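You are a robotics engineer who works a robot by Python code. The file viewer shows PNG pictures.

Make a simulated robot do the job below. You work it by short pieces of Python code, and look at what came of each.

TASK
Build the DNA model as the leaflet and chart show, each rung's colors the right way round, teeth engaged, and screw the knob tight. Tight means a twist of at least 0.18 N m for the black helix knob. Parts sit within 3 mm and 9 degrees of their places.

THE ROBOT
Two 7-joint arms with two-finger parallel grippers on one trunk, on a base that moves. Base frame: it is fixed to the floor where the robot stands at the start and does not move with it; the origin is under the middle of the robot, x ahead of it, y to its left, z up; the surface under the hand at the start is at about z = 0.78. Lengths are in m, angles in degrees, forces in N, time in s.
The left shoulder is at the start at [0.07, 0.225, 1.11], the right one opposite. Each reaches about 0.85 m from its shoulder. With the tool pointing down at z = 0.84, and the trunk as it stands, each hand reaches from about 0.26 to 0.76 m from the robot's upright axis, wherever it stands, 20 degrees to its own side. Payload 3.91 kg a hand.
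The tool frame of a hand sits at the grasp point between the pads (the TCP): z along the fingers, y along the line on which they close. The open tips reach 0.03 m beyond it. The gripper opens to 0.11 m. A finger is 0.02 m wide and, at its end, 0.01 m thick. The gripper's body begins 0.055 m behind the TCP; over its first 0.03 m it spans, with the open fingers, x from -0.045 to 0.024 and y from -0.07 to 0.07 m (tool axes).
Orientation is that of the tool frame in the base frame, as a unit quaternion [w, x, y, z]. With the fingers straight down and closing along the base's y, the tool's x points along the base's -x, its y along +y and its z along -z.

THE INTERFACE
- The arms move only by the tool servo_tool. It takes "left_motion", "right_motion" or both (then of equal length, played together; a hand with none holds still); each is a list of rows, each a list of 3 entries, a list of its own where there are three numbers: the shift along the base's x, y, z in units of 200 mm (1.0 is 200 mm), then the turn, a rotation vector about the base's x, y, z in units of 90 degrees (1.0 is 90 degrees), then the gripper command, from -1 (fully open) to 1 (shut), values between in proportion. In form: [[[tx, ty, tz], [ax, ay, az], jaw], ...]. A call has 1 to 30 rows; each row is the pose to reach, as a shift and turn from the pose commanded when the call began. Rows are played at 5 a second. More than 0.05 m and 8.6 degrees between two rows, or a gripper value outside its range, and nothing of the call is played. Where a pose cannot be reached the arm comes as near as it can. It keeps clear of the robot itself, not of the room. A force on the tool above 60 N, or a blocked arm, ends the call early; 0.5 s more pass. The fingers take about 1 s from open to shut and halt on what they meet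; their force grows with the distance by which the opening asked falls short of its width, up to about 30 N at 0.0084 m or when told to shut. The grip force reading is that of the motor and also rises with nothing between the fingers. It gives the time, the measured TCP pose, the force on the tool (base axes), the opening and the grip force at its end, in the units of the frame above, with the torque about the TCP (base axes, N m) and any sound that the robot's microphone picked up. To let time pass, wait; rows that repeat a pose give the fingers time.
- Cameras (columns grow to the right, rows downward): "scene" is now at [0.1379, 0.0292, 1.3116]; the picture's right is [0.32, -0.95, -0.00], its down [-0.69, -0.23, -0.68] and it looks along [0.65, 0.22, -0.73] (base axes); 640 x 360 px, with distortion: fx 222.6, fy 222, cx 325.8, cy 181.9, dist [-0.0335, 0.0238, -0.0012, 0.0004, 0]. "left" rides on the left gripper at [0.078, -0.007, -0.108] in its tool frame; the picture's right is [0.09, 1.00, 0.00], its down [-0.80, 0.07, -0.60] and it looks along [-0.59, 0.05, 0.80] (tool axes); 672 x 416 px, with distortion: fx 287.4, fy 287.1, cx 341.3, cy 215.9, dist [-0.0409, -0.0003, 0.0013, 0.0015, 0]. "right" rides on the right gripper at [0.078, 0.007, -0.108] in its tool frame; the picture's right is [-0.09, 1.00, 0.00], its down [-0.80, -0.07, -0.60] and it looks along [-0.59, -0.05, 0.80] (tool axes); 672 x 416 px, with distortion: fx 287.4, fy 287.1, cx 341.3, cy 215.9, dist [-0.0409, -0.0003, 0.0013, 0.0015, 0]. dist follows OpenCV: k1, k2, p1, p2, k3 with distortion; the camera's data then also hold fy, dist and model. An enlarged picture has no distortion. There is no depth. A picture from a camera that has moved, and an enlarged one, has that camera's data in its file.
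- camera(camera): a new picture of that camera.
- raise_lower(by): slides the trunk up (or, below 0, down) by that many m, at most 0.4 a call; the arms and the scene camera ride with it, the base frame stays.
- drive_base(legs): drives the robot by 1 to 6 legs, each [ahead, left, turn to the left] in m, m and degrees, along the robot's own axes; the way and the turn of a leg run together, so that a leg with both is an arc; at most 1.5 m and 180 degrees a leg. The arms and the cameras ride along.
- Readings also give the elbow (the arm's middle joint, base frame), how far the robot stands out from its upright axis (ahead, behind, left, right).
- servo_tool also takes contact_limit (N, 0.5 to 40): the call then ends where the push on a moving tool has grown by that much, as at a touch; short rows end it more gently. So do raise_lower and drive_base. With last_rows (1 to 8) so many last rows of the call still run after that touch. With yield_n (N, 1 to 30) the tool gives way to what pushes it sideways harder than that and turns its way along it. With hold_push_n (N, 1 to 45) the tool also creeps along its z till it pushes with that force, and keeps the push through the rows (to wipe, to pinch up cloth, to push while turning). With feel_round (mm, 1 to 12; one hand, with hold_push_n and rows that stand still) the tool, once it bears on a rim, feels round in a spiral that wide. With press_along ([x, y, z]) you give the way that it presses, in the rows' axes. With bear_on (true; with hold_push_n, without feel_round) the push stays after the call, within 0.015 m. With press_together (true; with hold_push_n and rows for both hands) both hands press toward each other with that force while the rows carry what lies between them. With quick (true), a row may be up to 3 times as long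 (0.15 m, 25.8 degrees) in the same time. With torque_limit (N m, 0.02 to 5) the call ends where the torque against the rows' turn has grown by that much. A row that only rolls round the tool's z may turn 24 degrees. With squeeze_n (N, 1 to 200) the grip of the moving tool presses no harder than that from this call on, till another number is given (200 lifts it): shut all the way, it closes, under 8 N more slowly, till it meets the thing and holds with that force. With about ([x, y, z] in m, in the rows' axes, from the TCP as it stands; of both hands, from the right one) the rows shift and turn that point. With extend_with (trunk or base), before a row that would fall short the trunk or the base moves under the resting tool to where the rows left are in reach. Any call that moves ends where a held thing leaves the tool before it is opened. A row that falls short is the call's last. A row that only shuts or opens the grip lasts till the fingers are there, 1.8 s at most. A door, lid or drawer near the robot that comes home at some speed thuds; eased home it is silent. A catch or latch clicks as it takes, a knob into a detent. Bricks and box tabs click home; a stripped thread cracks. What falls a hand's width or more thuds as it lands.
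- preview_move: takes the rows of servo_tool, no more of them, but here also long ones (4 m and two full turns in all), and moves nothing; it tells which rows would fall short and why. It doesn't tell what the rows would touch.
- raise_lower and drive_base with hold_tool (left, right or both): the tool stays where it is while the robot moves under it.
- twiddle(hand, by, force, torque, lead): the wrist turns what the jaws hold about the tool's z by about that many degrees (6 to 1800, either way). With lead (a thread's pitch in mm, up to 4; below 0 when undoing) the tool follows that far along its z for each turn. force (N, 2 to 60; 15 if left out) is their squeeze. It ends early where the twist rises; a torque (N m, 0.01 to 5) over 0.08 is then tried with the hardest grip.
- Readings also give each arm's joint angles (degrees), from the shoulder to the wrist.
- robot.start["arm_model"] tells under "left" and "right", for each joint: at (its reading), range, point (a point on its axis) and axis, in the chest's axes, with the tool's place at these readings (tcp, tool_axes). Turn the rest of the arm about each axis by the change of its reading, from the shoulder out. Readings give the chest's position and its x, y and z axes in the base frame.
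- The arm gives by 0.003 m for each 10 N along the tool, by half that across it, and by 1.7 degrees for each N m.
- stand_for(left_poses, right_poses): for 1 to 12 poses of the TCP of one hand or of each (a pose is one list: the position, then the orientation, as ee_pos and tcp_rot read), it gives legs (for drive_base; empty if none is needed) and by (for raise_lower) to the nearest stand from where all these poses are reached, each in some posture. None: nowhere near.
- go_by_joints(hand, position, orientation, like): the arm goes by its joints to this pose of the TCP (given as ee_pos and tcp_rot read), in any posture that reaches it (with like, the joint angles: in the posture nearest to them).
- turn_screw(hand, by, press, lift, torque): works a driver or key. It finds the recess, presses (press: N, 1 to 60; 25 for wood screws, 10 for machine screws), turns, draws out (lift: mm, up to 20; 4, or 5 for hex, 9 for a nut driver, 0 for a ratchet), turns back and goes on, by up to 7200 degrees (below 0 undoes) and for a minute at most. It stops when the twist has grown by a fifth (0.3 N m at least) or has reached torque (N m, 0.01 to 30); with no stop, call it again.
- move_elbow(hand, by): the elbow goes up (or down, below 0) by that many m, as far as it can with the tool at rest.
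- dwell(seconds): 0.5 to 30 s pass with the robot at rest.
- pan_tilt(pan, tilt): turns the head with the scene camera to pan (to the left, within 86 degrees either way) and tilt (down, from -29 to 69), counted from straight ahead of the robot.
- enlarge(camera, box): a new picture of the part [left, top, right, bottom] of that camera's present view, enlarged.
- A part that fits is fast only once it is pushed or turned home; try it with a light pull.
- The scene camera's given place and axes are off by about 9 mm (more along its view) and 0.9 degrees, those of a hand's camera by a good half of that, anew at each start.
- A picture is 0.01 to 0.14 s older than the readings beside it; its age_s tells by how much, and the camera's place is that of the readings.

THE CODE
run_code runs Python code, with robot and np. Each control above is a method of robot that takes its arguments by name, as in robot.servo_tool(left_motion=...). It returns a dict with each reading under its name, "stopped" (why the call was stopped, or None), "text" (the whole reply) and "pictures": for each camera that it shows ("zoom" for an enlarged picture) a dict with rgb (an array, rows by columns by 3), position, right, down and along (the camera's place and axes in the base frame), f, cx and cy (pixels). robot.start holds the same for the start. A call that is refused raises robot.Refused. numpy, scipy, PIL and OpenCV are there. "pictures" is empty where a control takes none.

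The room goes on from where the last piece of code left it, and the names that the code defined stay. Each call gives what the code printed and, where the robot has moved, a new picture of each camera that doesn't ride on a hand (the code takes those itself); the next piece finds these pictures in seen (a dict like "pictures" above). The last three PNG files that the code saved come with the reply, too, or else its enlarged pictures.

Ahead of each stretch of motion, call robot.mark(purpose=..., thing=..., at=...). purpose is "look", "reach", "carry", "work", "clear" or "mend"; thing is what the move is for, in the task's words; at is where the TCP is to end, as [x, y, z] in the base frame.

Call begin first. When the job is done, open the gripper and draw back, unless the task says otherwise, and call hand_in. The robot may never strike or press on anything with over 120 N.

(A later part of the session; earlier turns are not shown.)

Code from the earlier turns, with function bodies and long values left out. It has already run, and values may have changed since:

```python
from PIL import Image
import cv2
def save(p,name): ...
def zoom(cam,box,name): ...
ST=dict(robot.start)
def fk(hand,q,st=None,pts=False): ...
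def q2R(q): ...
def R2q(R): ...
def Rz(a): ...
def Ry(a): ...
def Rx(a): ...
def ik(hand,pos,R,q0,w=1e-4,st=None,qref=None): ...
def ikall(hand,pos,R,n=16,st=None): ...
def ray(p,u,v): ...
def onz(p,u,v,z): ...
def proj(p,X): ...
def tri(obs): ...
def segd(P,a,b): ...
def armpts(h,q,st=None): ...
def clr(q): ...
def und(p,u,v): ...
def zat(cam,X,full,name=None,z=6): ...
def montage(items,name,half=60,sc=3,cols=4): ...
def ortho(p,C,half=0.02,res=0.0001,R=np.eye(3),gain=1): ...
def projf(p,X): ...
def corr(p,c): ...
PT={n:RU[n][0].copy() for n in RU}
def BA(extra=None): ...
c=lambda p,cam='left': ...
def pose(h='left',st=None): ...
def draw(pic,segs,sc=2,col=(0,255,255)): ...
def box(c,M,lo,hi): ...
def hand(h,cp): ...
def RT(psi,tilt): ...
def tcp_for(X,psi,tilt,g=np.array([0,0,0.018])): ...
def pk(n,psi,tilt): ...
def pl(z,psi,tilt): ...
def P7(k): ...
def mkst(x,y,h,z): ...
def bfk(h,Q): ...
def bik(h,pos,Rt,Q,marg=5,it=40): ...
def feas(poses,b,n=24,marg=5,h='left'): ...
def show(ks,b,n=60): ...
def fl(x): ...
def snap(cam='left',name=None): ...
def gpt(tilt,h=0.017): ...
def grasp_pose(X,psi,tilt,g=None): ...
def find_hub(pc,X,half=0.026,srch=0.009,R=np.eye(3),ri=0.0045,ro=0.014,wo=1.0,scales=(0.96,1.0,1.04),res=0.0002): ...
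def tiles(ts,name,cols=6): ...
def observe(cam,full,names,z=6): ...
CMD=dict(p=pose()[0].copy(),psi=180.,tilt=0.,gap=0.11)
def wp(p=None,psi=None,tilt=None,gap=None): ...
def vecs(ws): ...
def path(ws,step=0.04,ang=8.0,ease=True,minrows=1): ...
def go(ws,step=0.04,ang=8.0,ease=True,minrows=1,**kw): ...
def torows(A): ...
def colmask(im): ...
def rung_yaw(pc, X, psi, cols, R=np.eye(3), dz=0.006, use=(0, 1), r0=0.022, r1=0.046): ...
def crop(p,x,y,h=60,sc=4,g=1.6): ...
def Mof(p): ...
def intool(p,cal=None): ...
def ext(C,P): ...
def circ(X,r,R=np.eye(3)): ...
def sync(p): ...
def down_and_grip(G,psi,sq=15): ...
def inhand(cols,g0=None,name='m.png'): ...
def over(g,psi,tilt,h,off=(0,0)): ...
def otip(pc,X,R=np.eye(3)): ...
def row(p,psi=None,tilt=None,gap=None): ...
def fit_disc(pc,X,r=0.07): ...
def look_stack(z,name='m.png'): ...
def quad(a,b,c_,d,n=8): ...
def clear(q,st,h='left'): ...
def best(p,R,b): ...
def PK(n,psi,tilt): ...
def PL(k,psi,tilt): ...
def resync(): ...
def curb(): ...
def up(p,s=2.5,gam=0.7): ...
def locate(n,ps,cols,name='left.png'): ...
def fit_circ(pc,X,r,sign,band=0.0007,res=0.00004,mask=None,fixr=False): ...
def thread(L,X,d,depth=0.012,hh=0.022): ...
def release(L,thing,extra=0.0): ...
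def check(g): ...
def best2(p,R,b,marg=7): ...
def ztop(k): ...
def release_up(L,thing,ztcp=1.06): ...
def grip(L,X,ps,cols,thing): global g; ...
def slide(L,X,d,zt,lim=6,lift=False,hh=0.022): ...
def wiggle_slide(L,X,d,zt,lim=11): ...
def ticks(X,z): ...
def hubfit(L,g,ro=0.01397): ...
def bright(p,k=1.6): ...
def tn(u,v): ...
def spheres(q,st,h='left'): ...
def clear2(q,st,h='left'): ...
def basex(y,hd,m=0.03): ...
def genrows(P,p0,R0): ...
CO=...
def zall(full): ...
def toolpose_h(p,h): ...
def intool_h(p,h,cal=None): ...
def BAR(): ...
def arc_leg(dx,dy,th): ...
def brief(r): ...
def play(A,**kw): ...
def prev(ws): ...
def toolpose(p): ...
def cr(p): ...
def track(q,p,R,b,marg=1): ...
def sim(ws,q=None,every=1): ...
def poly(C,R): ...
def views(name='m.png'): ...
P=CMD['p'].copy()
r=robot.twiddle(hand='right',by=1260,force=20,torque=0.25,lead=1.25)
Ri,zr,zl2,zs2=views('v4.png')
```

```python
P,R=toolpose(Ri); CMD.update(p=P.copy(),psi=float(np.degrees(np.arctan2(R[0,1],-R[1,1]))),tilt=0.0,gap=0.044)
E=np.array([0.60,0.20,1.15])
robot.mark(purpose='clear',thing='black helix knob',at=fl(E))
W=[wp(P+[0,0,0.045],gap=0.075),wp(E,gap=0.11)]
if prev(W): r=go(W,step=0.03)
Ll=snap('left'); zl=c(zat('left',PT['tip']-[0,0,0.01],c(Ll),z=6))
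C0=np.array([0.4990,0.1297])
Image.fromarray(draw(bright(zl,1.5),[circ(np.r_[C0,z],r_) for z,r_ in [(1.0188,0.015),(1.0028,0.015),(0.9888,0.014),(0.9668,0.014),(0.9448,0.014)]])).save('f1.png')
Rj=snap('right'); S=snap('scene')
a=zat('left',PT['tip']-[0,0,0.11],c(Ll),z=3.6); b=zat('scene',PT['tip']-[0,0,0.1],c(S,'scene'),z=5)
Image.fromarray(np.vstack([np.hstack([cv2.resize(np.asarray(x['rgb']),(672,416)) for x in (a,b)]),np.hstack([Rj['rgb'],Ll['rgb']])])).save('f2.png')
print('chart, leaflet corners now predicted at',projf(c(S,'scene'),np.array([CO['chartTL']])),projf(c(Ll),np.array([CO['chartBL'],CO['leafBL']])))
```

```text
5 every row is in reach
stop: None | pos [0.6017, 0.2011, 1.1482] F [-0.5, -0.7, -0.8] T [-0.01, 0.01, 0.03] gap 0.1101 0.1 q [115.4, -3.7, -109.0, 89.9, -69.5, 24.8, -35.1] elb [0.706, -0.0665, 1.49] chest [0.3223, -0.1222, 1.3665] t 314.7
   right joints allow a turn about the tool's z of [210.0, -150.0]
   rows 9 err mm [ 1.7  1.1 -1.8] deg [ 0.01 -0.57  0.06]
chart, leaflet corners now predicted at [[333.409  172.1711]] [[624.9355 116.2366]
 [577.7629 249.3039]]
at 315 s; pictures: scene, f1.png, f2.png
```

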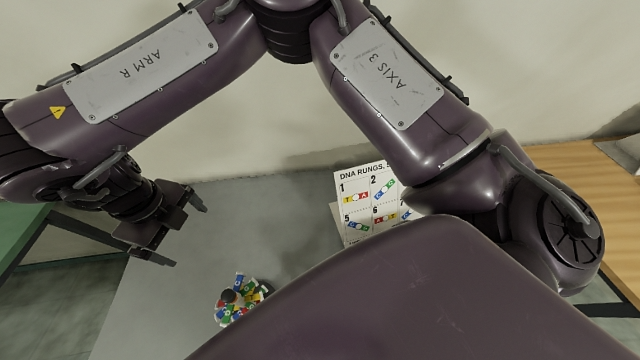

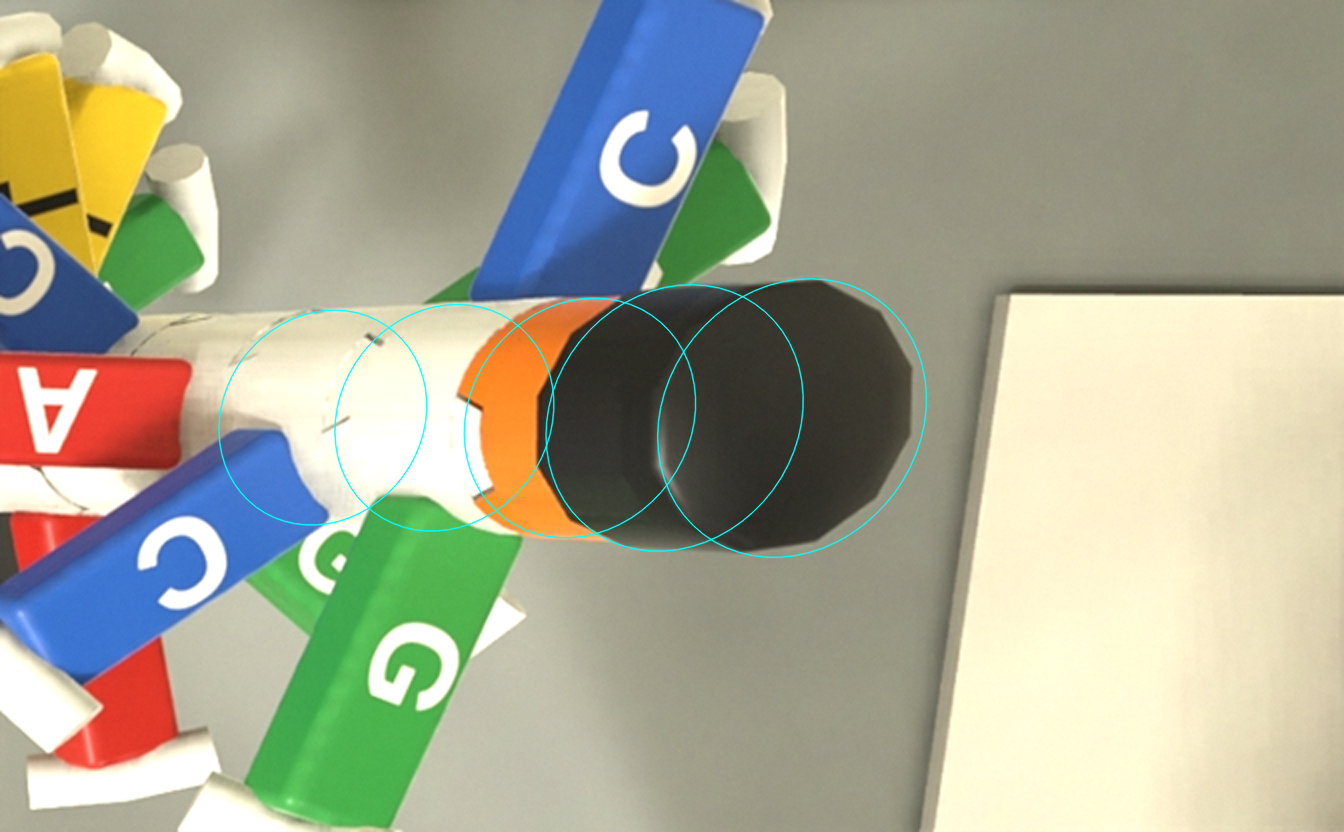

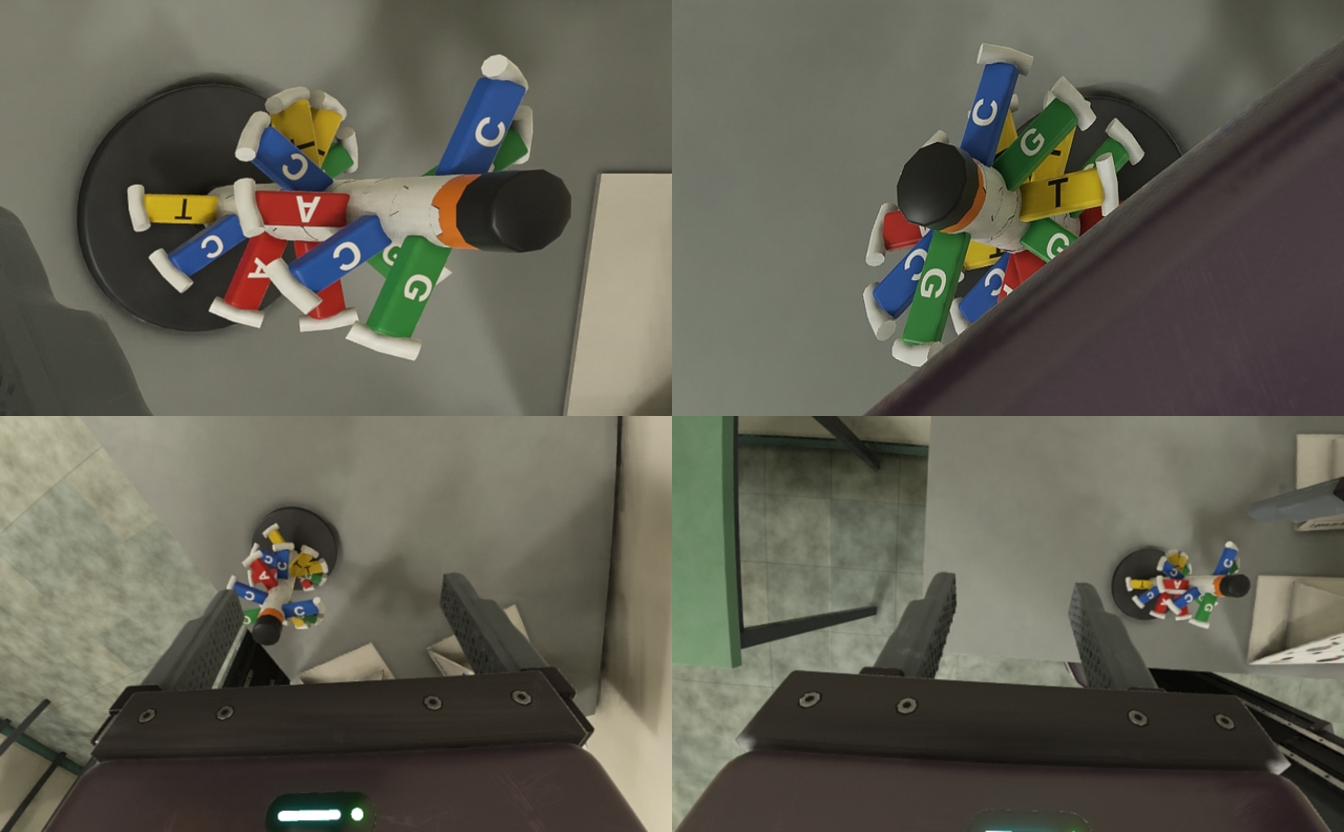

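Request:
hand_in()

```text
Handed in.
```

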